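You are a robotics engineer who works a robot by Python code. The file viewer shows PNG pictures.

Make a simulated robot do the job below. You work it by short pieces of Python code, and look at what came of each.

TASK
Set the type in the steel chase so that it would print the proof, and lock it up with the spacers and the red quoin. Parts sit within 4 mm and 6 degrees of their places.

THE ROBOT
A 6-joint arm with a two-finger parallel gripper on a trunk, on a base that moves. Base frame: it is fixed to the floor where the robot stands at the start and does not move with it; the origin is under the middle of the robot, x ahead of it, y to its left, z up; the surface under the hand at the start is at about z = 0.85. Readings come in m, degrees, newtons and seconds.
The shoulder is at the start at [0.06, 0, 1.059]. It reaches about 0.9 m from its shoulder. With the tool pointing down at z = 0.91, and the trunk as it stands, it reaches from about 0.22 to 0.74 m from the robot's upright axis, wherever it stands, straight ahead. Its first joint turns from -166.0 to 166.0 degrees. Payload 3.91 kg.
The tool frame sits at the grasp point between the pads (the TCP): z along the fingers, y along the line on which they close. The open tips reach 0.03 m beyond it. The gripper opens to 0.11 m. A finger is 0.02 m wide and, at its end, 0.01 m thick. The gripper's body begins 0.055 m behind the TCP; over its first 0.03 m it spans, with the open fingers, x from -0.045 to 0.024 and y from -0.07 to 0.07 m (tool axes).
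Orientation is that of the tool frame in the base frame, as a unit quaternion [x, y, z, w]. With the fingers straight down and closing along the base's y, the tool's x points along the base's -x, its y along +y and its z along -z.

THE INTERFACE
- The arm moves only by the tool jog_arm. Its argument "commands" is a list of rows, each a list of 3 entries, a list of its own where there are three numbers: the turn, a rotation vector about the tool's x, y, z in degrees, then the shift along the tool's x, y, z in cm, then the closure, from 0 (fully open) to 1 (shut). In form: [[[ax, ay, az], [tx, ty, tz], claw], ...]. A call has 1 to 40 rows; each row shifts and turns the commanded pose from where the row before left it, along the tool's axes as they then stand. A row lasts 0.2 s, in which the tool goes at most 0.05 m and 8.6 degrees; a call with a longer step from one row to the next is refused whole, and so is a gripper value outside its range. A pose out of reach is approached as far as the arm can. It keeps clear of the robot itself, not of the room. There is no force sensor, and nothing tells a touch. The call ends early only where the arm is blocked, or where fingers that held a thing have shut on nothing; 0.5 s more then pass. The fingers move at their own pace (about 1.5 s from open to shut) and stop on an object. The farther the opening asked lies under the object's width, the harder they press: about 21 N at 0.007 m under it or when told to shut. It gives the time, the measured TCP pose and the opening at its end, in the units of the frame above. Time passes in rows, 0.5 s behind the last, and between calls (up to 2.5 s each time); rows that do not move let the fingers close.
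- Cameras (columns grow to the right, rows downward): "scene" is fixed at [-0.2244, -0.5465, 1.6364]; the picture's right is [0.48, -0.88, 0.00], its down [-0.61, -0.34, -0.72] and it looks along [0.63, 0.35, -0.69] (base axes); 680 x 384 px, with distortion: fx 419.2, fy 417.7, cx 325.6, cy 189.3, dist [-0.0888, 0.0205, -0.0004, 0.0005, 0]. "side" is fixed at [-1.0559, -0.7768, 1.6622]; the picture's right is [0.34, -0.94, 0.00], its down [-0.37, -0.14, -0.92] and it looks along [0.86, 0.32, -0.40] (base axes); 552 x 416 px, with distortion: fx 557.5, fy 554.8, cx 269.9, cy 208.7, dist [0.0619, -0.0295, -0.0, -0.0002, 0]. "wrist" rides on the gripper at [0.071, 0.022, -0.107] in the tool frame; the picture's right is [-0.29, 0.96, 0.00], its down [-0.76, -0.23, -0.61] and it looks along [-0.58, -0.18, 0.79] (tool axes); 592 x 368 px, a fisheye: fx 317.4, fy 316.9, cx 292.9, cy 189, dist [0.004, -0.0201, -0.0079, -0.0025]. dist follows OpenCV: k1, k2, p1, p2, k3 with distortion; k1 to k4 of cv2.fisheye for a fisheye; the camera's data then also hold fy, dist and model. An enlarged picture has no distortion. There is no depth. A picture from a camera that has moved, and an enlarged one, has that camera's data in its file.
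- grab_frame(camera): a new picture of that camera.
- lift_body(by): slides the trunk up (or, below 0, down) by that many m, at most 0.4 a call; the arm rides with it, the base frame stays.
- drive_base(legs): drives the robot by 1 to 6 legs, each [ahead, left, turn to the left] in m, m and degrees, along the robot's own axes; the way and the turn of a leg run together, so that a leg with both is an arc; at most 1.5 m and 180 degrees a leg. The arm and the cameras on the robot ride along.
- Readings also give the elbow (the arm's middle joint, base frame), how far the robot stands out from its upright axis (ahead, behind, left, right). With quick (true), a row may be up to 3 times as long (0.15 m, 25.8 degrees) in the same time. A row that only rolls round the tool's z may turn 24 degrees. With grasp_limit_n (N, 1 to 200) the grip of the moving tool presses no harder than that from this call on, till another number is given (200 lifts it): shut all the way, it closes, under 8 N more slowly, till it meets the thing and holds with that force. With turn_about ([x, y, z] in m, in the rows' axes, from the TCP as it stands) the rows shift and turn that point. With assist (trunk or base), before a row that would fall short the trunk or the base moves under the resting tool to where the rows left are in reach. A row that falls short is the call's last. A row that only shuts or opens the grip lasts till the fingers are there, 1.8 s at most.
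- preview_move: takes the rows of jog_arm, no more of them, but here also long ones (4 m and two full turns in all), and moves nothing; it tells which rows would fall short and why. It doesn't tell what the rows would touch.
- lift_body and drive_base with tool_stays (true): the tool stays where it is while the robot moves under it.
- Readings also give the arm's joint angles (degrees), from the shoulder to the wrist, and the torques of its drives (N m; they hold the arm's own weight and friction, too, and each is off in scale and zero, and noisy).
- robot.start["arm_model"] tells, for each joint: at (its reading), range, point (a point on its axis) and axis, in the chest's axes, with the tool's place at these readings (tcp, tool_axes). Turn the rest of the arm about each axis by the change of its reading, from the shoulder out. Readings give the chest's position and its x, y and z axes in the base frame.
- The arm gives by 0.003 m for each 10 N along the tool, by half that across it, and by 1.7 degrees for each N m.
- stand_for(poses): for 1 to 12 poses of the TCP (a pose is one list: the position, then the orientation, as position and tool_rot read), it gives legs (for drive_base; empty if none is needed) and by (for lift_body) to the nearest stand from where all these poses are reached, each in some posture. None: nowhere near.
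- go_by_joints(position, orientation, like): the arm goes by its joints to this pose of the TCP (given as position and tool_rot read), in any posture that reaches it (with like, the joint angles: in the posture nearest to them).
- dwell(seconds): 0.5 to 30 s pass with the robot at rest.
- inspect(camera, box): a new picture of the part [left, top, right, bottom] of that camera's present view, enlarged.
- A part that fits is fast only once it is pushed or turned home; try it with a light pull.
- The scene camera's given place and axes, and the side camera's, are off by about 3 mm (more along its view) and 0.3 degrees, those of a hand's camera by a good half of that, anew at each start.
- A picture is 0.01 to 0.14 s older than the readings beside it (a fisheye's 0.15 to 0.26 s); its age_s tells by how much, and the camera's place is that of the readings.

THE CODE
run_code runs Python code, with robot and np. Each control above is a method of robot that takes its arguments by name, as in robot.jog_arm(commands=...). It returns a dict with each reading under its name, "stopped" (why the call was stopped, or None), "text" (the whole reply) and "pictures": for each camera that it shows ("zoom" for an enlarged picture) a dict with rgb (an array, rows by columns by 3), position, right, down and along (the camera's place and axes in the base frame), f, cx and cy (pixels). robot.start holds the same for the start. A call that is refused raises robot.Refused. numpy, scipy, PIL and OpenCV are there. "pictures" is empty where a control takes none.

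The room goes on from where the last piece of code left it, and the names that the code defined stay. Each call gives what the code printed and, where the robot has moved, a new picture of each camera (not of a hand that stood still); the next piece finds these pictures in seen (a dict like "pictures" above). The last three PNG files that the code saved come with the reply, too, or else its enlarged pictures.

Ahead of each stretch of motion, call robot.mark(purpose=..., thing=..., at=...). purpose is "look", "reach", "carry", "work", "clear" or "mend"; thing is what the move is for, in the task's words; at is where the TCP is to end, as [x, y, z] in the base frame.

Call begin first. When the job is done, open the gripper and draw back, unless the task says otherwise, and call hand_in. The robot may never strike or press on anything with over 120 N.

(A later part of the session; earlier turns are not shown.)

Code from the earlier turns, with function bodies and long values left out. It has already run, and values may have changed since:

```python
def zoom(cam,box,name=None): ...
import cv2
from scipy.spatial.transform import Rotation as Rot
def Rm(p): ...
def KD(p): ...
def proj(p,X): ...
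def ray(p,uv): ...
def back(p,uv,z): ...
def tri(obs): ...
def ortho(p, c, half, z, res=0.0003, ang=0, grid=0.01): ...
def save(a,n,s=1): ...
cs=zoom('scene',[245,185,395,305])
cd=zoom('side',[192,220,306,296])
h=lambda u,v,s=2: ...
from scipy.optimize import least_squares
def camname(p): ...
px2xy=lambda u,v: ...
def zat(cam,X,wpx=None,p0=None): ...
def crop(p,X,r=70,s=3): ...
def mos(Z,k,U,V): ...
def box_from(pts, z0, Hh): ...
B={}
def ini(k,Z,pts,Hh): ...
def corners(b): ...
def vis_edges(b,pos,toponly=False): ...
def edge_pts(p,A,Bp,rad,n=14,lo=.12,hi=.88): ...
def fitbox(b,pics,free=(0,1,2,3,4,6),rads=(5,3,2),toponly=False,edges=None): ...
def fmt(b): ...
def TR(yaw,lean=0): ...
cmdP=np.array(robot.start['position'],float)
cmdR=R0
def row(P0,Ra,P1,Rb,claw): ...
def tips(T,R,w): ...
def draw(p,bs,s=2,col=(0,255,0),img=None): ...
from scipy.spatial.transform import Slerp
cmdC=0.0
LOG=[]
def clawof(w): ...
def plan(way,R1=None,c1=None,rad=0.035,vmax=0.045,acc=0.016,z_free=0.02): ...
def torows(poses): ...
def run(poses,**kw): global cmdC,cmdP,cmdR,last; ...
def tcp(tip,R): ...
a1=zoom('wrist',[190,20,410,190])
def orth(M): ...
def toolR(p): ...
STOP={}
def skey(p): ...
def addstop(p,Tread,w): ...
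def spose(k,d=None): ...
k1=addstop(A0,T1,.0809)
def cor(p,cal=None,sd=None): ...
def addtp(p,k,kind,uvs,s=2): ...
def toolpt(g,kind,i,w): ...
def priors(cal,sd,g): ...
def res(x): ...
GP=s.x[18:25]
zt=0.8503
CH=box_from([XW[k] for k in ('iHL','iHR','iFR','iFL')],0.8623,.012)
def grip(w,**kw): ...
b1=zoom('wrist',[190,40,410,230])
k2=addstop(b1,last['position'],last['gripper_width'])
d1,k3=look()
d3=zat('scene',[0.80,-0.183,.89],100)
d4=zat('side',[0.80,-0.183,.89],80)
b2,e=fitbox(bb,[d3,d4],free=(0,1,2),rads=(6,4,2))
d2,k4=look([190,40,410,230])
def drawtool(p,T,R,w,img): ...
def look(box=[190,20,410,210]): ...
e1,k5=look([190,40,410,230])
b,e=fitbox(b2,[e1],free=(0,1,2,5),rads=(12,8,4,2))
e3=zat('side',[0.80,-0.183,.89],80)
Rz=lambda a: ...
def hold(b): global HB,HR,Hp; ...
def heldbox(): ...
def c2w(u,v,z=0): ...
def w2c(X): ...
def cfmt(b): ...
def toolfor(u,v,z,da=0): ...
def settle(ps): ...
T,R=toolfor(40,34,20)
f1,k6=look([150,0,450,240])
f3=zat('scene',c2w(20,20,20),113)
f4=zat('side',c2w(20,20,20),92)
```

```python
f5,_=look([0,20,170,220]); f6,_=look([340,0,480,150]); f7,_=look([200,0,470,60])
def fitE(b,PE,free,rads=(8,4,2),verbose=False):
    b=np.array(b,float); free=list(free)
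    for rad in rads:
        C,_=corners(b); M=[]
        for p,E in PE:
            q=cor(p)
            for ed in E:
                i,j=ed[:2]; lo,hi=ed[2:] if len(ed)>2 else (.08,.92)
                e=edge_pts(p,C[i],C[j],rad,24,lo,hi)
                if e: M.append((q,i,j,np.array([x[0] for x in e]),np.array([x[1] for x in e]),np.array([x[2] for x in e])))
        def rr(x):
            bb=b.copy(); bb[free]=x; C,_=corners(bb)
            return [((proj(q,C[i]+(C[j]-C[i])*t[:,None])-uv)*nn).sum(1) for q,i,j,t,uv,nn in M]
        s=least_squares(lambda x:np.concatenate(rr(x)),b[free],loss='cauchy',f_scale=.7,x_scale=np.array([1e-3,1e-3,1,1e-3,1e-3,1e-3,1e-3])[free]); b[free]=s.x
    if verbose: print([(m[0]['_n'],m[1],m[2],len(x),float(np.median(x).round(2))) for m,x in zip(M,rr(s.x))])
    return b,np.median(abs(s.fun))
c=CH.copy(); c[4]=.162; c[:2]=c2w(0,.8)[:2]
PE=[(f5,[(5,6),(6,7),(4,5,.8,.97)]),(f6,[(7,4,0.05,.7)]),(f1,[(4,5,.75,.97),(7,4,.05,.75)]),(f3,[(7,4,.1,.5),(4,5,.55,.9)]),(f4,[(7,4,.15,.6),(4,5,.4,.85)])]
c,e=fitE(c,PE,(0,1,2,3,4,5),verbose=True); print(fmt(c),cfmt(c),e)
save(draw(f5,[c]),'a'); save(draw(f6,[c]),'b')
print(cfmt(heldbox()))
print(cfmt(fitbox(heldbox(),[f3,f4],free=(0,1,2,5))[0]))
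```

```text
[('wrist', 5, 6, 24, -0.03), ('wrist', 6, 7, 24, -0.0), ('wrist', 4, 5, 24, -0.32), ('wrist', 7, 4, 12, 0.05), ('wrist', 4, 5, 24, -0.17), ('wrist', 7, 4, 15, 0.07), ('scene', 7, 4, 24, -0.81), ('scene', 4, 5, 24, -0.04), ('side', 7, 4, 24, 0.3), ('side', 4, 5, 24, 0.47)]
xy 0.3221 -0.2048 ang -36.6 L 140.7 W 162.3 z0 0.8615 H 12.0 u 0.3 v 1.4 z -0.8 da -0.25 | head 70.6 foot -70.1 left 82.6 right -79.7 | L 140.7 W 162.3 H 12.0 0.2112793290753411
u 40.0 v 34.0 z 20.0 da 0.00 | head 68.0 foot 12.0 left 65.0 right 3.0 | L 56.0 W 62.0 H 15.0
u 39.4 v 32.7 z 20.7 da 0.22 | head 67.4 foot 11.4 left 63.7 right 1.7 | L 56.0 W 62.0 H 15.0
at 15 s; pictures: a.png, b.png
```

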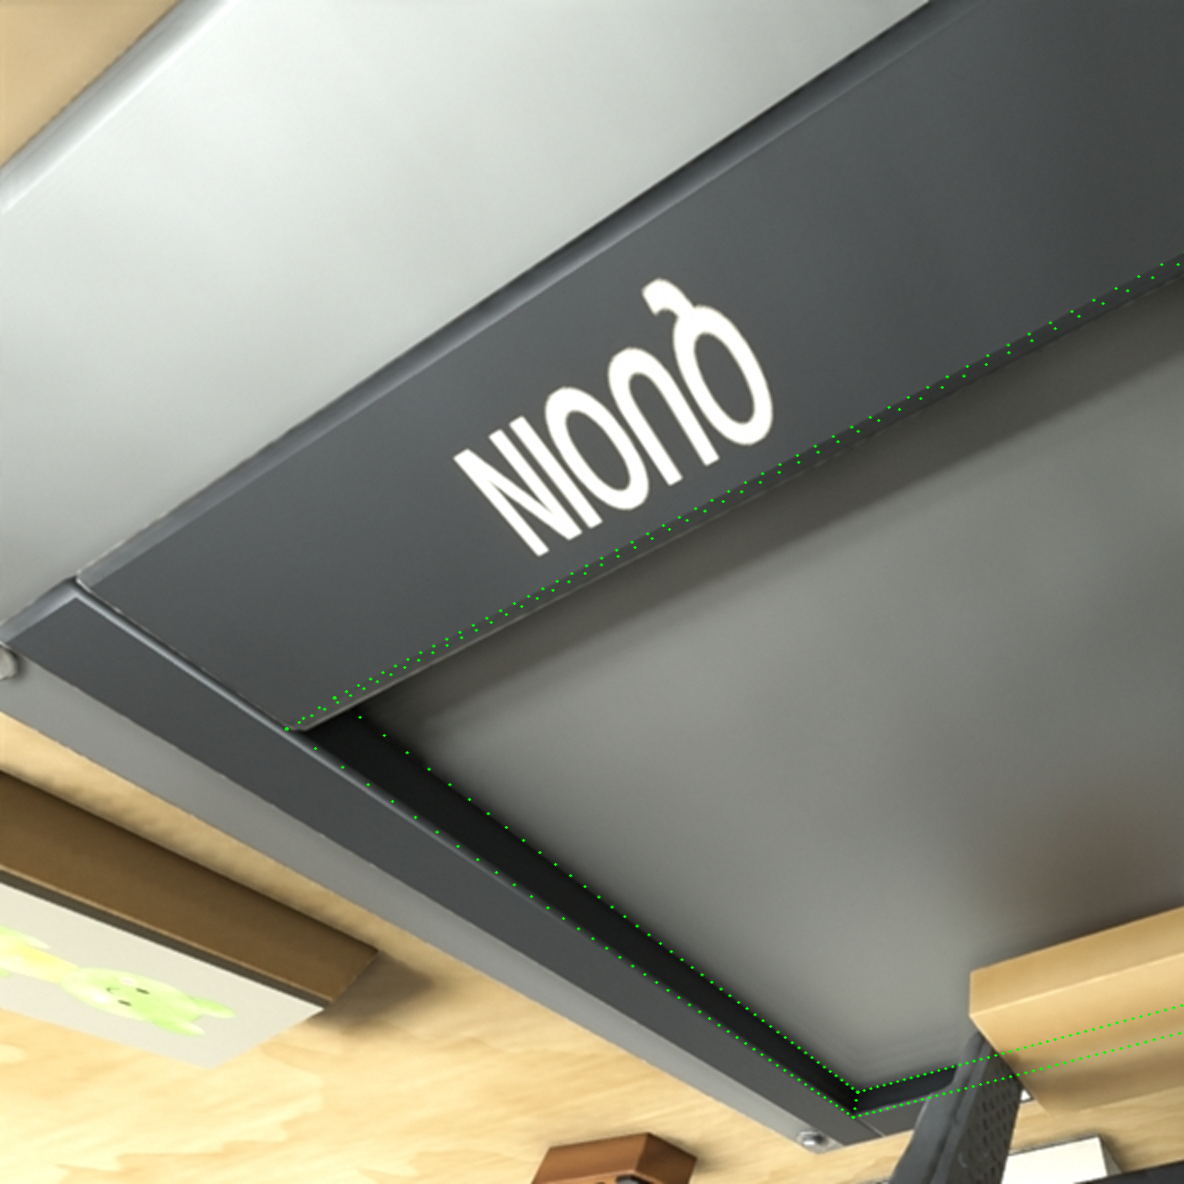

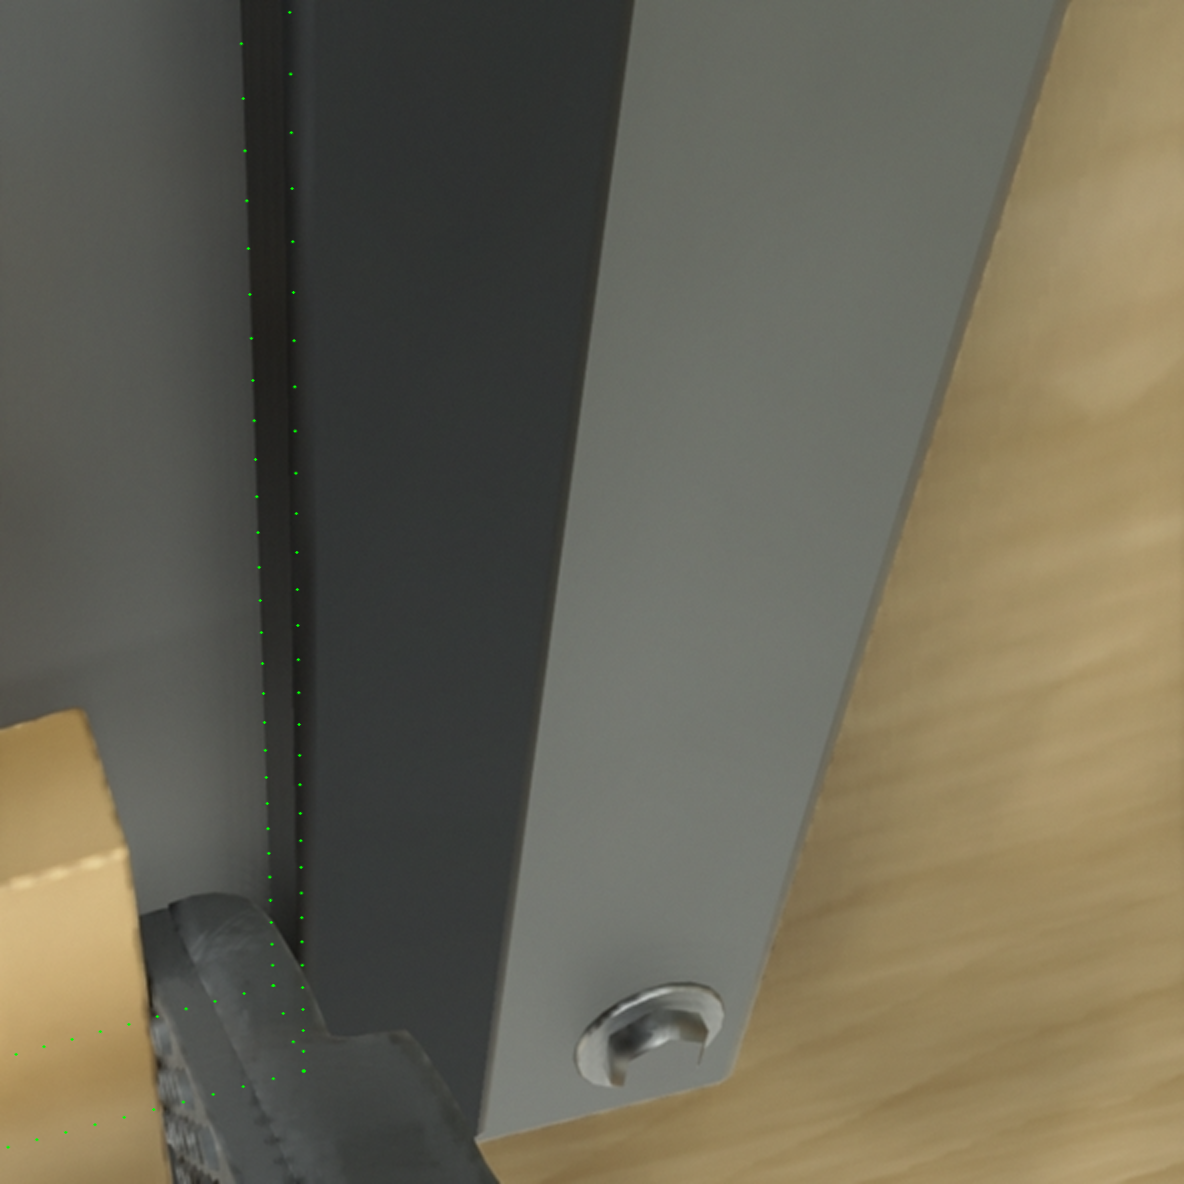

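```python
UP=np.array([0,0,1.])
def obb(b,sh=0): return (np.array([b[0],b[1],b[5]+b[6]/2]),Rz(b[2]).as_matrix(),np.array([b[3],b[4],b[6]])/2-sh)
def walls(c):
    R=Rz(c[2]); o=np.array([c[0],c[1],c[5]+c[6]/2]); t=c[7]
    return [(o+R.apply([s*(c[3]+t)/2,0,0]),R.as_matrix(),np.array([t/2,c[4]/2+t,c[6]/2])) for s in (1,-1)]+[(o+R.apply([0,s*(c[4]+t)/2,0]),R.as_matrix(),np.array([c[3]/2+t,t/2,c[6]/2])) for s in (1,-1)]
def handboxes(T,R,w,fixed):
    L=[([0,s*(w/2+.0055),.015],[.011,.006,.016]) for s in (1,-1)]+[([0,s*(w/2+.008),-.026],[.0115,.009,.033]) for s in (1,-1)]+[([0,0,-.082],[.026,max(.058,w/2+.018),.028])]
    if fixed: L+=[([0,0,-.18],[.045,.045,.075]),([.075,.024,-.125],[.028,.028,.03])]
    return [(T+R.apply(c),R.as_matrix(),np.array(hh)) for c,hh in L]
def occluded(X,o,boxes):
    for c,R,hh in boxes:
        a=R.T@(X-c); d=R.T@(o-X); d=np.where(abs(d)<1e-9,1e-9,d)
        t1,t2=(-hh-a)/d,(hh-a)/d; lo,hi=np.minimum(t1,t2).max(),np.maximum(t1,t2).min()
        if hi>max(lo,0) and lo<1: return True
    return False
def ecorners(b,part):
    if part=='out': b=b.copy(); b[3:5]+=2*b[7]
    if part=='plate': b=b.copy(); b[3:5]-=.0008; b[6]=.0233
    return corners(b)
def edgelist(name,b,pos):
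    E=[]
    parts=['in','out'] if name=='CH' else ['box','plate'] if name in('frog','mush') else ['box']
    for part in parts:
        C,N=ecorners(b,part); r={'in':.0012,'out':.0012,'plate':0,'box':.0018 if name=='quoin' else .0006}[part]
        if part=='in': N=[-n for n in N]
        f=[(pos-C[i])@N[i]/np.linalg.norm(pos-(C[i]+C[(i+1)%4])/2) for i in range(4)]
        def offs(i,j,n1,n2,sil):
            m=np.cross(C[j]-C[i],pos-C[i]) if sil else n1+n2
            m=m/np.linalg.norm(m); m=m*np.sign(m@(n1+n2)); return r*(m-n1-n2)
        for i in range(4):
            j=(i+1)%4; sil=f[i]<0
            if part=='plate':
                if f[i]<-.2 or f[i]>.5: E.append((part,i,j,np.zeros(3),1 if sil else .4))
                continue
            if name not in('frog','mush') or -.08<f[i]<0:
                if sil: E.append((part,i,j,offs(i,j,N[i],UP,True),1))
                elif f[i]>.15 and name!='CH': E.append((part,i,j,offs(i,j,N[i],UP,False),.35))
            if f[i]>.12: E.append((part,4+i,4+j,np.zeros(3) if name=='CH' else offs(4+i,4+j,N[i],-UP,True),.7))
            if name!='CH' and (f[i]>.1)!=(f[i-1]>.1) and min(f[i],f[i-1])<0: E.append((part,i,i+4,offs(i,i+4,N[i],N[i-1],True),.8))
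    return E
def joint(O,free,pics,k=None,held=None,rads=(1.6,.9,.6),fitstop=True,use=None,verbose=False,sd=(.15,.001)):
    # O: name->box; the held box is given for the stop's nominal pose; rads in mm
    O={n:np.array(b,float) for n,b in O.items()}; O0={n:b.copy() for n,b in O.items()}
    S=STOP[k]; idx=[(n,i) for n in free for i in free[n]]
    def mv(n,X,d): return X if n!=held else S['T0']+d[3:]+Rot.from_rotvec(d[:3]).apply(X-S['T0'])
    for rad in rads:
        M=[]; T,R=spose(k)
        for p in pics:
            q=cor(p); hb=handboxes(T,R,S['w'],p['_n']!='wrist') if not p.get('old') else []
            for n,b in O.items():
                if use and n not in use: continue
                occ=hb+[(mv(m,obb(bb)[0],S['d']),obb(bb)[1],obb(bb)[2]+[.0003,.0003,.003 if m in('frog','mush','F','R','O','G') else .0003]) for m,bb in O.items() if m not in(n,'CH') and not p.get('old')]
                if 'CH' in O: occ+=[(c_,R_,h_-(.0013 if n=='CH' else -.0002)) for c_,R_,h_ in walls(O['CH'])]
                if p.get('old') and n!='CH': continue
                for part,i,j,of,wt in edgelist(n,b,q['position']):
                    C=mv(n,ecorners(b,part)[0],S['d']); A,Bp=C[i]+of,C[j]+of
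                    ppm=q['f']/max(.05,((A+Bp)/2-q['position'])@q['along'])/1000
                    if min((A-q['position'])@q['along'],(Bp-q['position'])@q['along'])<.01: continue
                    e=edge_pts(p,A,Bp,max(1.5,rad*ppm),int(np.clip(np.linalg.norm(Bp-A)/.004,4,28)),.08,.92)
                    e=[x for x in e if not occluded(A+(Bp-A)*x[0],q['position'],occ)]
                    if len(e)>1: M.append((p,n,part,i,j,of,wt,np.array([x[0] for x in e]),np.array([x[1] for x in e]),np.array([x[2] for x in e])))
        def rr(x):
            OO={n:b.copy() for n,b in O.items()}
            for (n,i),v in zip(idx,x[6:]): OO[n][i]=v
            d=x[:6] if fitstop else S['d']; Q={id(p):cor(p,None,{k:d}) for p in pics}; CC={}; out=[]
            for p,n,part,i,j,of,wt,t,uv,nn in M:
                if (n,part) not in CC: CC[n,part]=mv(n,ecorners(OO[n],part)[0],d)
                C=CC[n,part]; out.append(wt*((proj(Q[id(p)],C[i]+of+(C[j]-C[i])*t[:,None])-uv)*nn).sum(1))
            return out
        def full(x):
            r=np.concatenate(rr(x)); r=np.sign(r)*.6*np.sqrt(np.log1p((r/.6)**2))
            return np.r_[r,x[:3]/np.radians(sd[0]),x[3:6]/sd[1],[(v-O0[n][i])/(5 if i==2 else .005) for (n,i),v in zip(idx,x[6:])]]
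        s=least_squares(full,np.r_[S['d'],[O[n][i] for n,i in idx]],x_scale=np.r_[np.full(6,1e-3),[1 if i==2 else 1e-3 for n,i in idx]],max_nfev=25)
        if fitstop: S['d']=s.x[:6]
        for (n,i),v in zip(idx,s.x[6:]): O[n][i]=v
    r=rr(s.x)
    if verbose: print([(m[0]['_n'],m[1],m[2],m[3],m[4],len(x),float(np.median(x).round(1))) for m,x in zip(M,r)])
    print('fit med %.2f n %d'%(np.median(abs(np.concatenate(r))),len(np.concatenate(r))),'hand rot(uvz)',np.degrees(Rz(CH[2]).inv().apply(S['d'][:3])).round(2),'off(uvz)',(Rz(CH[2]).inv().apply(S['d'][3:])*1e3).round(2))
    if held:
        b=O[held].copy(); X=mv(held,b[[0,1,5]],S['d']); b[[0,1,5]]=X; b[2]+=np.degrees(S['d'][2]); O['_true']=b
    return O
c8=np.r_[c,.02]; c8[3]=.140; c8[:2]=c2w(0,.5)[:2]; c8[5]=.8622
cs['old']=cd['old']=True
O=joint({'CH':c8,'big':heldbox()},{'CH':range(8),'big':(0,1,2,5)},[f1,f5,f6,f3,f4,cs,cd],k6,'big',verbose=True)
print(fmt(O['CH']),O['CH'][7]); print(cfmt(O['CH'])); print(cfmt(O['big'])); print(cfmt(O['_true']))
```

```text
[('wrist', 'CH', 'in', 4, 5, 6, 0.7), ('wrist', 'CH', 'in', 5, 6, 2, -0.0), ('wrist', 'CH', 'in', 7, 4, 19, -0.1), ('wrist', 'CH', 'out', 0, 1, 2, 0.6), ('wrist', 'CH', 'out', 3, 0, 18, -0.2), ('wrist', 'big', 'box', 0, 1, 15, 0.5), ('wrist', 'big', 'box', 1, 2, 6, -0.5), ('wrist', 'big', 'box', 2, 3, 15, -0.4), ('wrist', 'big', 'box', 6, 7, 15, 0.0), ('wrist', 'big', 'box', 2, 6, 4, -1.2), ('wrist', 'big', 'box', 3, 0, 6, 0.2), ('wrist', 'big', 'box', 3, 7, 4, 0.5), ('wrist', 'CH', 'in', 4, 5, 6, 0.2), ('wrist', 'CH', 'in', 5, 6, 27, -0.2), ('wrist', 'CH', 'in', 2, 3, 28, 0.1), ('wrist', 'CH', 'out', 0, 1, 2, 0.1), ('wrist', 'CH', 'out', 1, 2, 27, -0.5), ('wrist', 'CH', 'out', 2, 3, 3, -1.0), ('wrist', 'big', 'box', 0, 1, 11, 0.0), ('wrist', 'big', 'box',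 1, 2, 7, 0.1), ('wrist', 'big', 'box', 2, 3, 13, -0.1), ('wrist', 'big', 'box', 6, 7, 14, 0.2), ('wrist', 'big', 'box', 2, 6, 4, -0.5), ('wrist', 'CH', 'in', 7, 4, 17, -0.1), ('wrist', 'CH', 'out', 3, 0, 17, 0.1), ('wrist', 'big', 'box', 3, 0, 3, 0.3), ('wrist', 'big', 'box', 3, 7, 4, 0.4), ('scene', 'CH', 'in', 4, 5, 17, 0.2), ('scene', 'CH', 'in', 1, 2, 7, 0.5), ('scene', 'CH', 'in', 2, 3, 21, -0.3), ('scene', 'CH', 'in', 7, 4, 17, -0.0), ('scene', 'CH', 'out', 0, 1, 28, 0.0), ('scene', 'CH', 'out', 6, 7, 17, 0.3), ('scene', 'CH', 'out', 3, 0, 15, -0.1), ('scene', 'big', 'box', 0, 1, 15, 0.1), ('scene', 'big', 'box', 1, 2, 7, 0.4), ('scene', 'big', 'box', 5, 6, 3, 0.9), ('scene', 'big', 'box', 1, 5, 4, -0.0), ('scene', 'big', 'box', 2, 3, 6, 0.3), ('scene', 'big', 'box', 6, 7, 9, 0.7), ('side', 'CH', 'in', 4, 5, 20, -0.1), ('side', 'CH', 'in', 1, 2, 28, -0.1), ('side', 'CH', 'in', 2, 3, 28, -0.2), ('side', 'CH', 'in', 7, 4, 21, 0.0), ('side', 'CH', 'out', 0, 1, 19, -0.3), ('side', 'CH', 'out', 5, 6, 28, 0.2), ('side', 'CH', 'out', 6, 7, 28, -0.3), ('side', 'CH', 'out', 3, 0, 20, 0.3), ('side', 'big', 'box', 0, 1, 6, -0.2), ('side', 'big', 'box', 1, 2, 6, 0.1), ('side', 'big', 'box', 5, 6, 8, 0.6), ('side', 'big', 'box', 1, 5, 4, -0.5), ('side', 'big', 'box', 2, 3, 15, 0.1), ('side', 'big', 'box', 6, 7, 15, 0.5), ('side', 'big', 'box', 3, 0, 3, 0.9), ('side', 'big', 'box', 3, 7, 4, -0.1), ('scene', 'CH', 'in', 4, 5, 28, 0.1), ('scene', 'CH', 'in', 1, 2, 28, -0.1), ('scene', 'CH', 'in', 2, 3, 28, -0.1), ('scene', 'CH', 'in', 7, 4, 28, 0.1), ('scene', 'CH', 'out', 0, 1, 28, -0.0), ('scene', 'CH', 'out', 5, 6, 28, 0.1), ('scene', 'CH', 'out', 6, 7, 28, 0.2), ('scene', 'CH', 'out', 3, 0, 28, 0.2), ('side', 'CH', 'in', 4, 5, 27, 0.0), ('side', 'CH', 'in', 1, 2, 28, 0.0), ('side',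 'CH', 'in', 2, 3, 28, -0.1), ('side', 'CH', 'in', 7, 4, 28, -0.0), ('side', 'CH', 'out', 0, 1, 27, -0.2), ('side', 'CH', 'out', 5, 6, 28, 0.2), ('side', 'CH', 'out', 6, 7, 28, -0.3), ('side', 'CH', 'out', 3, 0, 28, 0.2)]
fit med 0.17 n 1160 hand rot(uvz) [-0.24 -0.03  0.17] off(uvz) [ 0.56 -0.67  0.12]
xy 0.3213 -0.2055 ang -36.4 L 139.9 W 162.1 z0 0.8624 H 12.3 0.01947015311546607
u 0.1 v 0.4 z 0.1 da -0.08 | head 70.0 foot -69.9 left 81.4 right -80.6 | L 139.9 W 162.1 H 12.3
u 39.1 v 34.0 z 20.5 da 0.08 | head 67.1 foot 11.1 left 65.0 right 3.0 | L 56.0 W 62.0 H 15.0
u 39.7 v 33.2 z 20.6 da 0.24 | head 67.7 foot 11.7 left 64.2 right 2.2 | L 56.0 W 62.0 H 15.0
at 15 s; pictures: none, as the robot has not moved
```

```python
CH=O['CH'].copy(); CH[3:5]=.140,.162
tb=O['_true']; print(cfmt(tb)); hold(tb)
def place_rows(pts,c=None,steps=None):
    ps=[]; P_,R_=cmdP,cmdR
    for (u,v,z,*da),n in zip(pts,steps):
        T,R=toolfor(u,v,z,*da); sl=Slerp([0,1],Rot.concatenate([R_,R]))
        ps+=[(P_+(T-P_)*t,sl(t),cmdC if c is None else c) for t in np.linspace(0,1,n+1)[1:]]; P_,R_=T,R
    return ps
run(place_rows([(40.5,34.5,14),(40.6,34.5,3),(41.7,34.5,0.2)],steps=[2,2,2]))
robot.mark(purpose='clear',thing='big spacer',at=list(cmdP+[0,0,.04]))
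grip(.066)
def views(X,wbox=[150,0,450,240]):
    p,k=look(wbox); return [p,zat('scene',X,113),zat('side',X,92)],k
V,k=views(c2w(20,20,10))
IN={'big':heldbox()}
O=joint({'CH':CH,**IN},{'big':(0,1,2,5)},V,k); print(cfmt(O['big']))
save(draw(V[0],[O['big']]),'a'); save(draw(V[2],[O['big']]),'b')
```

```text
u 39.5 v 32.9 z 20.5 da 0.32 | head 67.5 foot 11.5 left 63.9 right 1.9 | L 56.0 W 62.0 H 15.0
rows 6 stopped None pos [0.3673, -0.1962, 0.8969] err mm [-0.2 -0.6  0.5] deg [-0.06 -0.08  0.11] w 0.0615 
  q [31.5, 28.4, 0.0, 121.8, -13.9, 8.0, 18.4] tq [-0.07, -10.66, 0.19, -3.72, -0.15, -0.6, 0.09] chest [0.0013, 0.0001, 1.059]
rows 1 stopped None pos [0.3668, -0.1966, 0.8965] err mm [-0.7 -1.   0.1] deg [-0.03  0.03  0.1 ] w 0.0656 
  q [31.6, 28.5, 0.0, 121.8, -13.7, 7.9, 18.2] tq [-0.21, -10.31, 0.46, -3.8, -0.22, -0.37, 0.17] chest [0.0013, 0.0001, 1.059]
fit med 0.23 n 552 hand rot(uvz) [-0.03 -0.03  0.02] off(uvz) [ 0.27 -0.91 -0.33]
u 41.6 v 34.9 z 0.2 da -0.13 | head 69.6 foot 13.6 left 65.9 right 3.9 | L 56.0 W 62.0 H 15.0
at 17 s; pictures: scene, wrist, side, a.png, b.png
```

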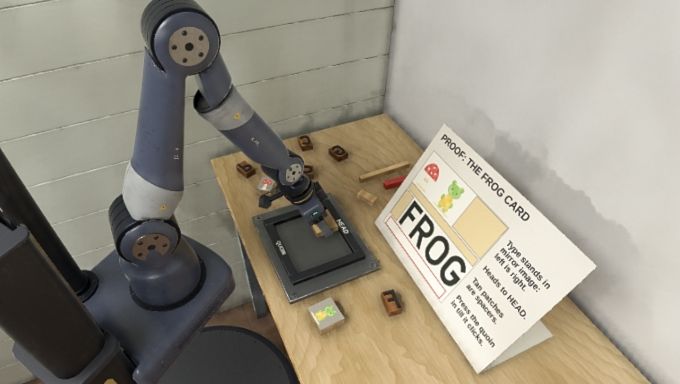

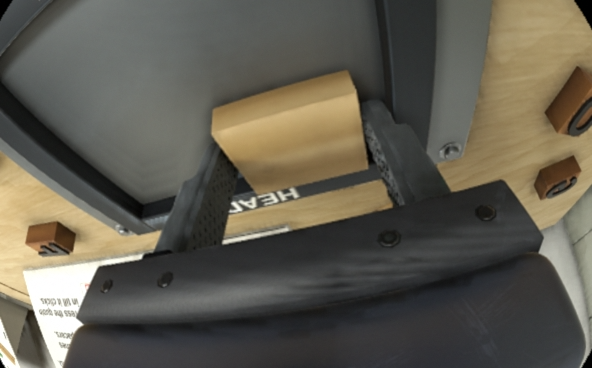

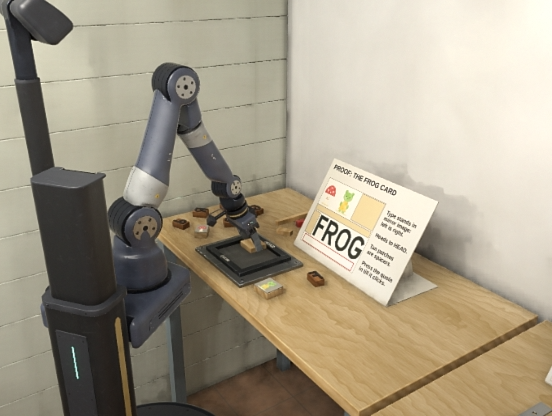

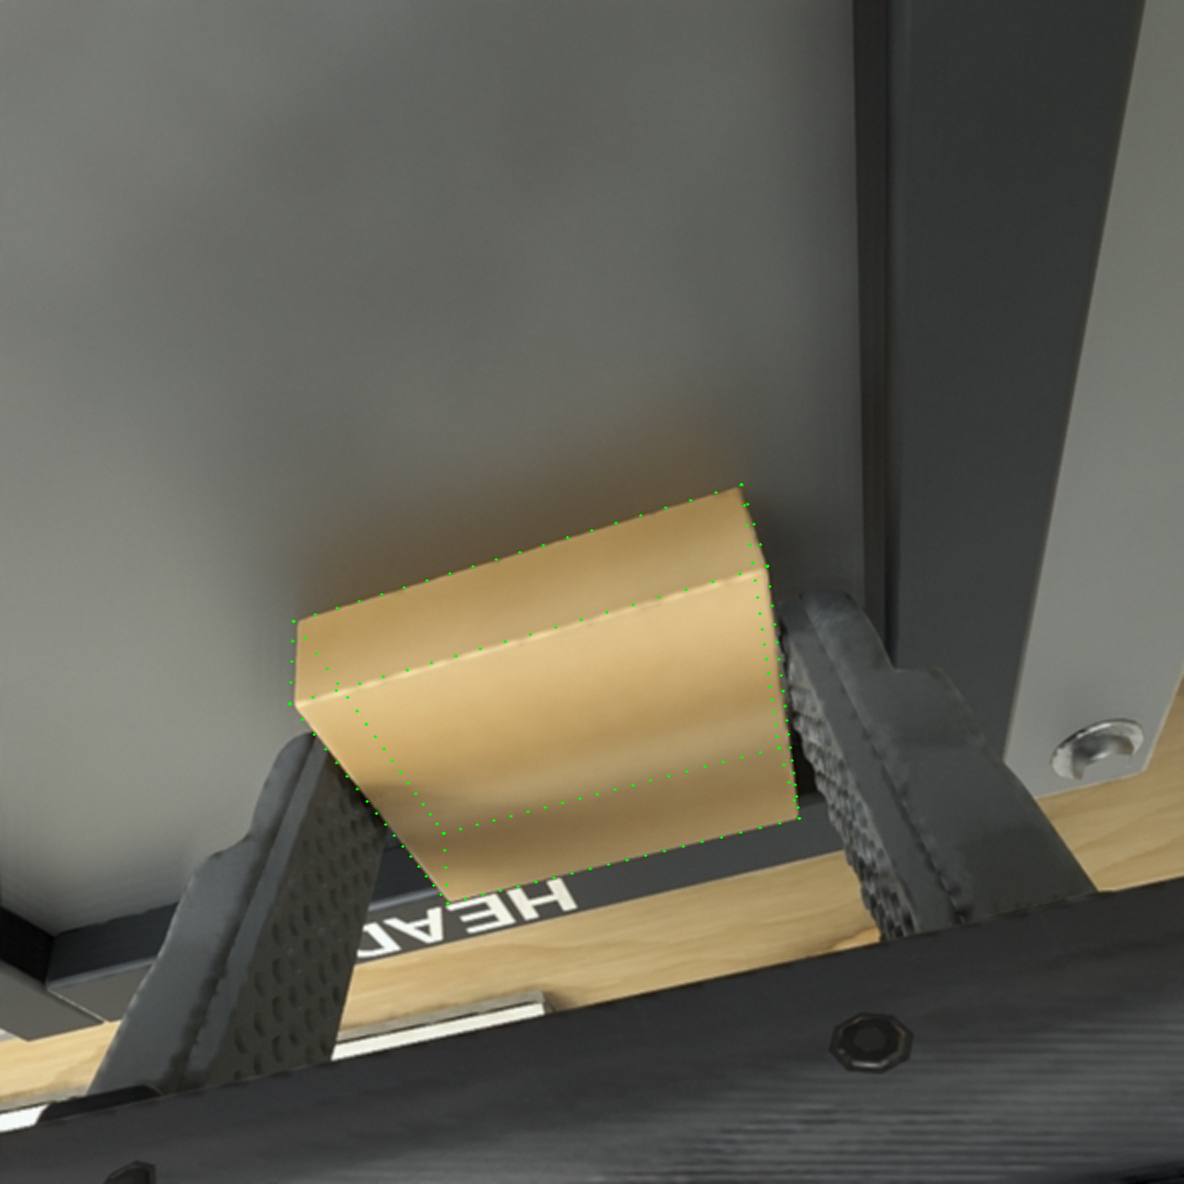

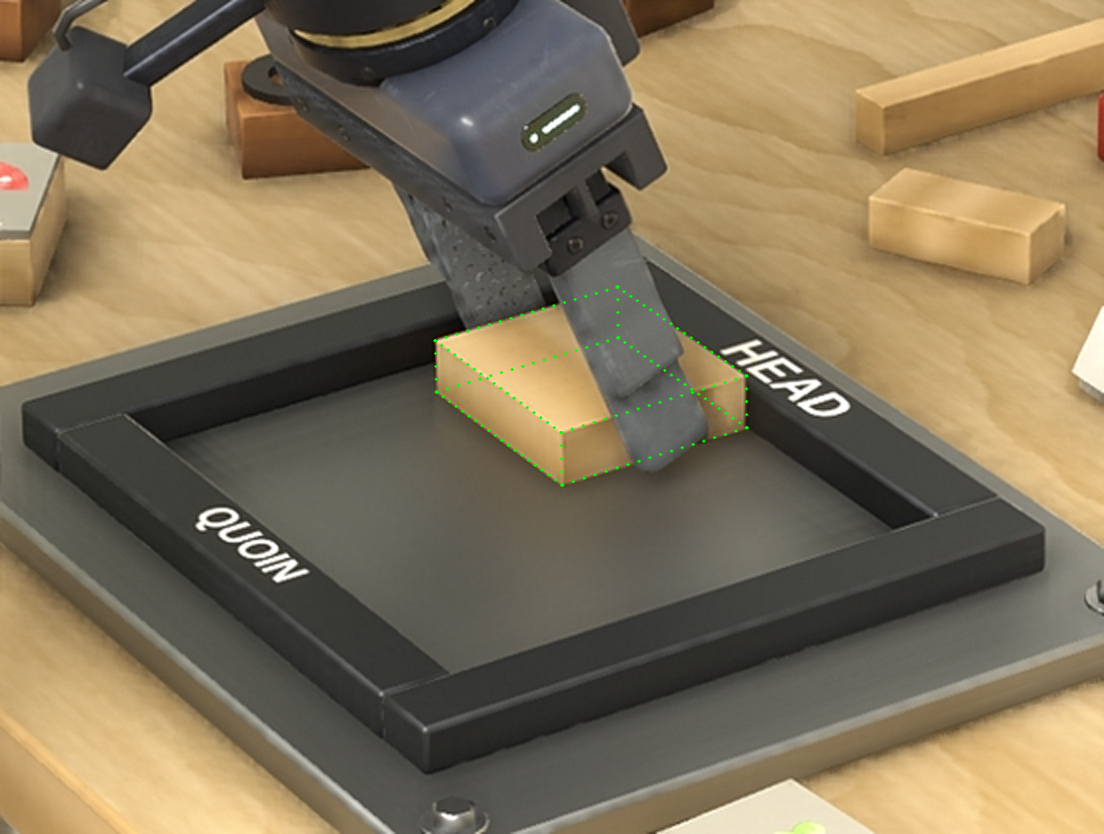

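```python
IN['big']=O['big']; IN['big'][5]=CH[5]
def recheck(n):
    X=[*B[n][:2],.862]; b,e=fitbox(B[n],[zat('scene',X,95),zat('side',X,85)],free=(0,1,2)); print('recheck',n,fmt(b),round(e,2),'shift mm',((b[:2]-B[n][:2])*1e3).round(1)); return e
def reach(n,thing,yaw,tipz,w,shift=(0,0),zs=0.955):
    b=B[n]; X=np.array([b[0],b[1],zt+tipz])+Rz(b[2]).apply([*shift,0]); R=TR(yaw); T=tcp(X,R)
    robot.mark(purpose='reach',thing=thing,at=list(T))
    run(settle(plan([[*cmdP[:2],zs],[*T[:2],zs],T],R,clawof(w),rad=.028)))
    p,k=look([150,0,450,240]); X[2]=.87
    V=[p,zat('scene',X,100),zat('side',X,85)]
    O=joint({n:b},{n:(0,1,2)},V,k,rads=(2.5,1.2,.6)); print(fmt(O[n]))
    T,R=spose(k); print('in tool mm',(R.inv().apply(O[n][[0,1,5]]-T)*1e3).round(1))
    save(draw(p,[O[n]],1.5),'a'); return O[n],V,k
def plan(way,R1=None,c1=None,rad=0.035,vmax=0.045,acc=0.016,z_free=0.025):
    R1=cmdR if R1 is None else R1; c1=cmdC if c1 is None else c1
    W=[cmdP.copy()]
    for w in way:
        if np.linalg.norm(np.array(w)-W[-1])>1e-5: W.append(np.array(w,float))
    pts=[W[0]]
    for i in range(1,len(W)-1):
        a,b=W[i-1]-W[i],W[i+1]-W[i]; la,lb=np.linalg.norm(a),np.linalg.norm(b)
        A=W[i]+a/la*min(rad*(1 if abs(a[2])>.7*la else 2),la*.5); Bq=W[i]+b/lb*min(rad*(1 if abs(b[2])>.7*lb else 2),lb*.5)
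        pts+=[(1-t)**2*A+2*t*(1-t)*W[i]+t*t*Bq for t in np.linspace(0,1,20)]
    pts.append(W[-1]); pts=np.array(pts); s=np.r_[0,np.cumsum(np.linalg.norm(np.diff(pts,axis=0),axis=1))]; Ls=s[-1]
    S=np.linspace(0,Ls,600); X=np.stack([np.interp(S,s,pts[:,i]) for i in range(3)],1)
    s0=min(z_free,Ls*.25) if len(W)>2 else 0
    f=np.clip((S-s0)/(Ls-2*s0),0,1); ang=np.degrees((cmdR.inv()*R1).magnitude())
    cost=np.r_[0,np.cumsum(np.maximum(np.diff(S),np.diff(f)*ang/8.2*vmax))]; tot=cost[-1]
    n=1
    while True:
        v=np.minimum(vmax,np.minimum(acc*(np.arange(n)+.6),acc*.7*(n-np.arange(n)-.5)))
        if v.sum()>=tot: break
        n+=1
    cc=np.cumsum(v)*tot/v.sum(); sl=Slerp([0,1],Rot.concatenate([cmdR,R1])); out=[]
    for c in cc:
        ff=float(np.clip(np.interp(c,cost,f),0,1)); out.append((np.array([np.interp(c,cost,X[:,i]) for i in range(3)]),sl(ff),cmdC+(c1-cmdC)*min(1,ff*1.5)))
    return out
B['long'][3:5]=.014,.160; B['long'][6]=.015
if recheck('long')<.6: b,V,k=reach('long','long spacer',B['long'][2]-90,.005,.030,shift=(0,-.009))
```

```text
recheck long xy 0.6411 -0.2553 ang 54.7 L 14.0 W 160.0 z0 0.8503 H 15.0 0.25 shift mm [-0.  -0.1]
rows 14 stopped None pos [0.647, -0.2617, 0.8848] err mm [-1.4 -1.3 -0.5] deg [-0.36 -0.01  0.11] w 0.0312 
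  q [23.9, 68.9, 0.0, 38.0, -0.2, 72.9, 11.2] tq [-0.24, -23.24, 0.07, -6.88, -0.09, -0.08, 0.16] chest [0.0016, -0.0005, 1.0599]
fit med 0.18 n 170 hand rot(uvz) [-0.01 -0.   -0.  ] off(uvz) [ 0.01 -0.6   0.13]
xy 0.6412 -0.2551 ang 54.6 L 14.0 W 160.0 z0 0.8503 H 15.0
in tool mm [ 9.   0.8 35.1]
at 20 s; pictures: scene, wrist, side, a.png
```

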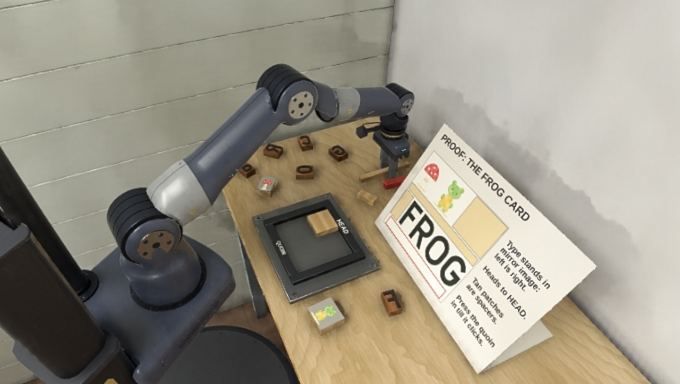

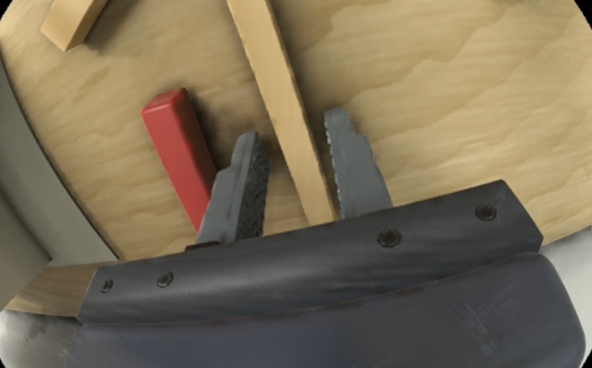

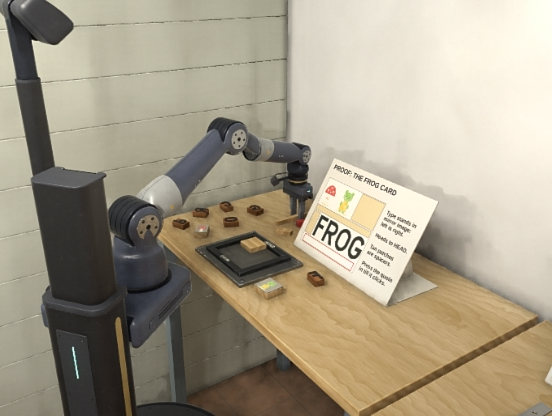

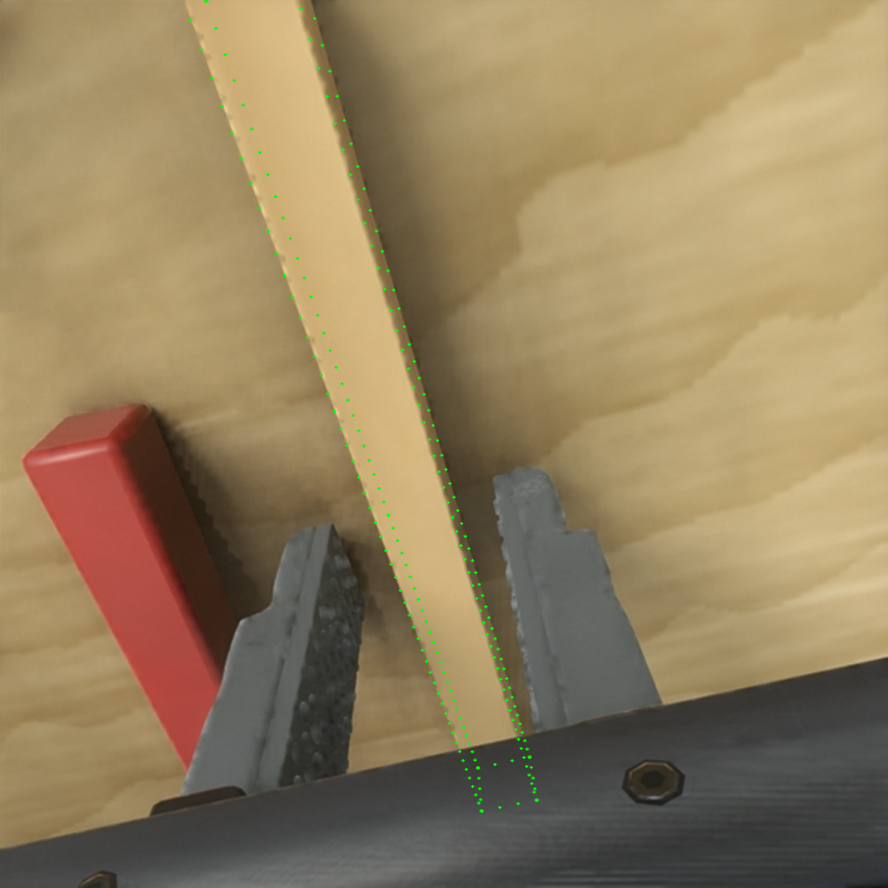

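```python
def take(n,b,k,force=10):
    d=STOP[k]['d'].copy(); grip(0,grasp_limit_n=force)
    b=b.copy(); b[[0,1,5]]-=d[3:]
    y=cmdR.apply([0,1,0]); b[:2]-=y[:2]*((b[:2]-cmdP[:2])@y[:2])
    a=np.degrees(np.arctan2(y[1],y[0])); b[2]-=(b[2]-a+45)%90-45
    hold(b)
def carry(n,thing,u,v,z,zs=0.96,final=None):
    T,R=toolfor(u,v,z); robot.mark(purpose='carry',thing=thing,at=list(toolfor(*(final or (u,v,0)))[0]))
    run(settle(plan([[*cmdP[:2],zs],[*T[:2],zs],T],R,rad=.028)))
def measure(n,extra={},free=(0,1,2,5),boxes=([150,0,450,240],[0,0,220,260],[360,0,592,220]),verbose=False,rads=(2.5,1.2,.6)):
    V=[look(bx) for bx in boxes]; k=V[0][1]; V=[v[0] for v in V]
    V+=[zat('scene',c2w(0,0,10),135),zat('side',c2w(0,0,10),92)]
    if n: O=joint({'CH':CH,**IN,n:heldbox()},{n:free,**extra},V,k,n,rads=rads,verbose=verbose); print('held',cfmt(O['_true']))
    else: O=joint({'CH':CH,**IN},extra,V,k,rads=rads,verbose=verbose)
    for m in extra: print(m,cfmt(O[m]))
    bs=[b for m,b in O.items() if m!=n]
    save(draw(V[0],bs,1.7),'a'); save(np.vstack([draw(V[-2],bs,1.7)[:,:1104],draw(V[-1],bs)[100:760]]),'b')
    return O,V,k
take('long',b,k)
assert .011<last['gripper_width']<.016
carry('long','long spacer',4,0,22)
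O,V,k=measure('long',{'big':(0,1,2)})
```

```text
rows 1 stopped None pos [0.6474, -0.2622, 0.8852] err mm [-1.  -1.8 -0.1] deg [0.03 0.11 0.11] w 0.0135 
  q [24.0, 69.1, 0.0, 37.6, 0.0, 73.3, 11.1] tq [-0.25, -23.43, 0.5, -6.86, -0.12, -0.09, 0.13] chest [0.0017, -0.0006, 1.0599]
rows 18 stopped None pos [0.3181, -0.2164, 0.9195] err mm [-1.1 -1.3 -0. ] deg [ 0.05 -0.1   0.05] w 0.0135 
  q [40.0, 26.8, 0.0, 112.0, 0.2, 41.0, 86.2] tq [-0.48, -10.44, 0.22, -4.99, -0.1, -0.12, 0.06] chest [0.001, 0.0005, 1.0577]
fit med 0.18 n 945 hand rot(uvz) [ 0.02  0.04 -0.02] off(uvz) [-0.97 -1.6  -0.02]
held u 2.9 v -1.4 z 21.7 da -0.08 | head 9.9 foot -4.1 left 78.6 right -81.4 | L 14.0 W 160.0 H 15.0
big u 41.8 v 34.9 z 0.0 da -0.14 | head 69.8 foot 13.8 left 65.9 right 3.9 | L 56.0 W 62.0 H 15.0
at 26 s; pictures: scene, wrist, side, a.png, b.png
```

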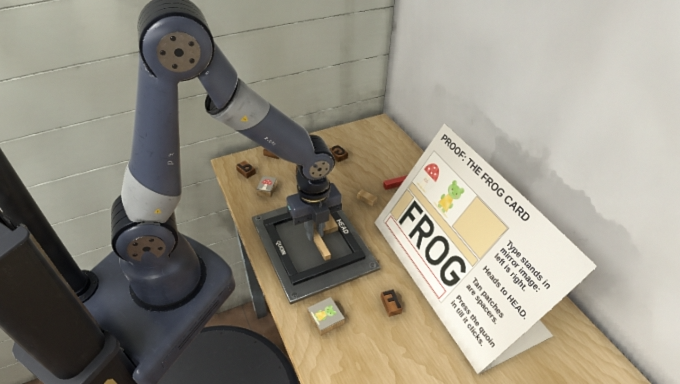

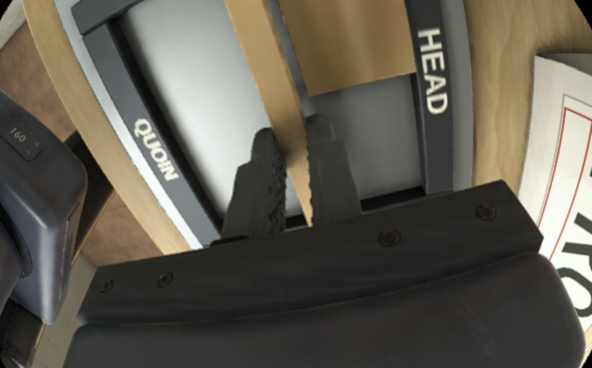

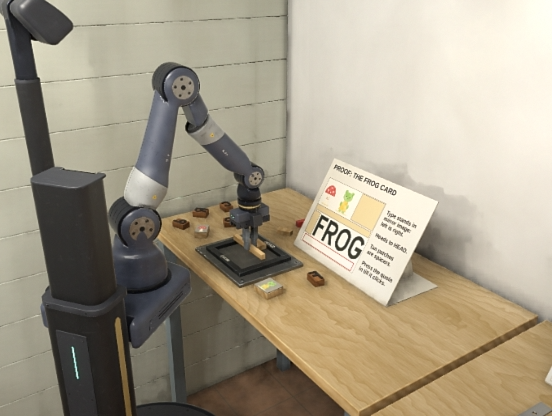

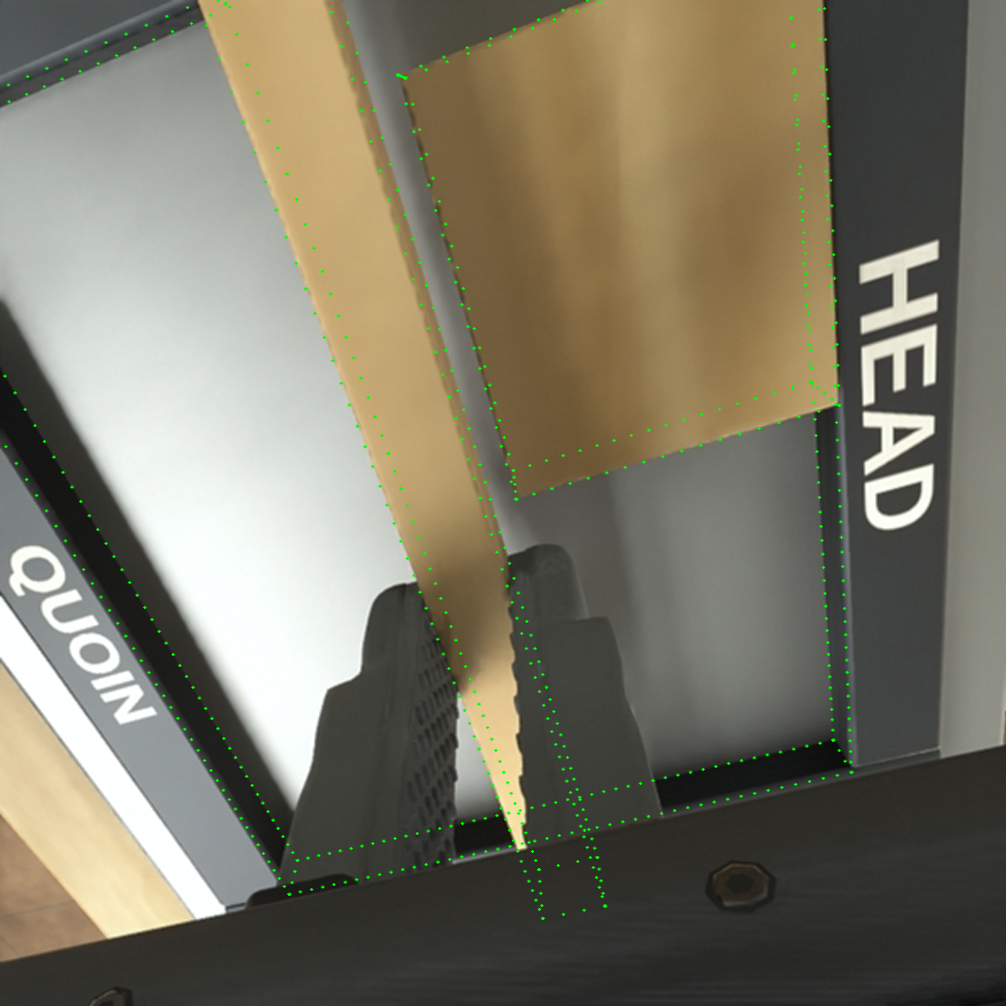

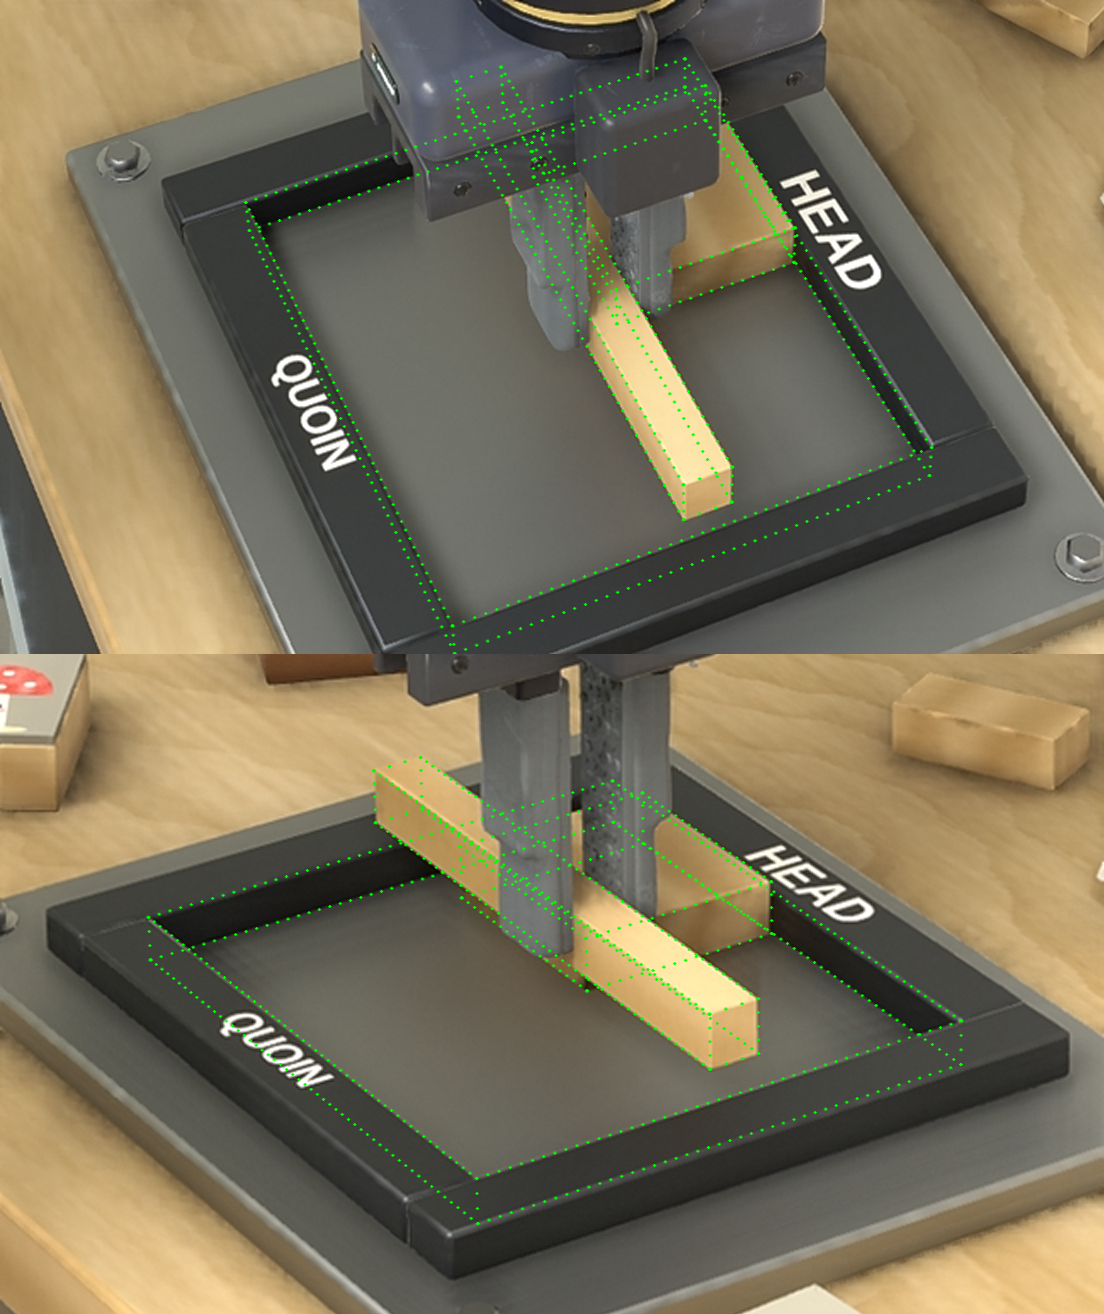

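```python
IN['big']=O['big']; hold(O['_true'])
run(settle(place_rows([(4.8,0.1,16),(5,0,9),(5,0,.2)],steps=[2,2,2])))
O,V,k=measure('long',{'big':(0,1,2)})
```

```text
rows 8 stopped None pos [0.3215, -0.2153, 0.8983] err mm [-0.3 -0.   0.3] deg [ 0.05 -0.1  -0.03] w 0.0135 
  q [39.7, 30.2, 0.0, 112.2, 0.3, 37.4, 86.6] tq [-0.02, -11.88, 0.11, -4.32, -0.06, -0.04, 0.11] chest [0.001, 0.0005, 1.0577]
fit med 0.17 n 884 hand rot(uvz) [ 0.02  0.02 -0.12] off(uvz) [-0.44 -0.82  0.36]
held u 5.6 v 0.8 z 0.7 da -0.08 | head 12.6 foot -1.4 left 80.8 right -79.2 | L 14.0 W 160.0 H 15.0
big u 41.8 v 34.9 z 0.0 da -0.12 | head 69.8 foot 13.8 left 65.9 right 3.9 | L 56.0 W 62.0 H 15.0
at 28 s; pictures: scene, wrist, side, a.png, b.png
```

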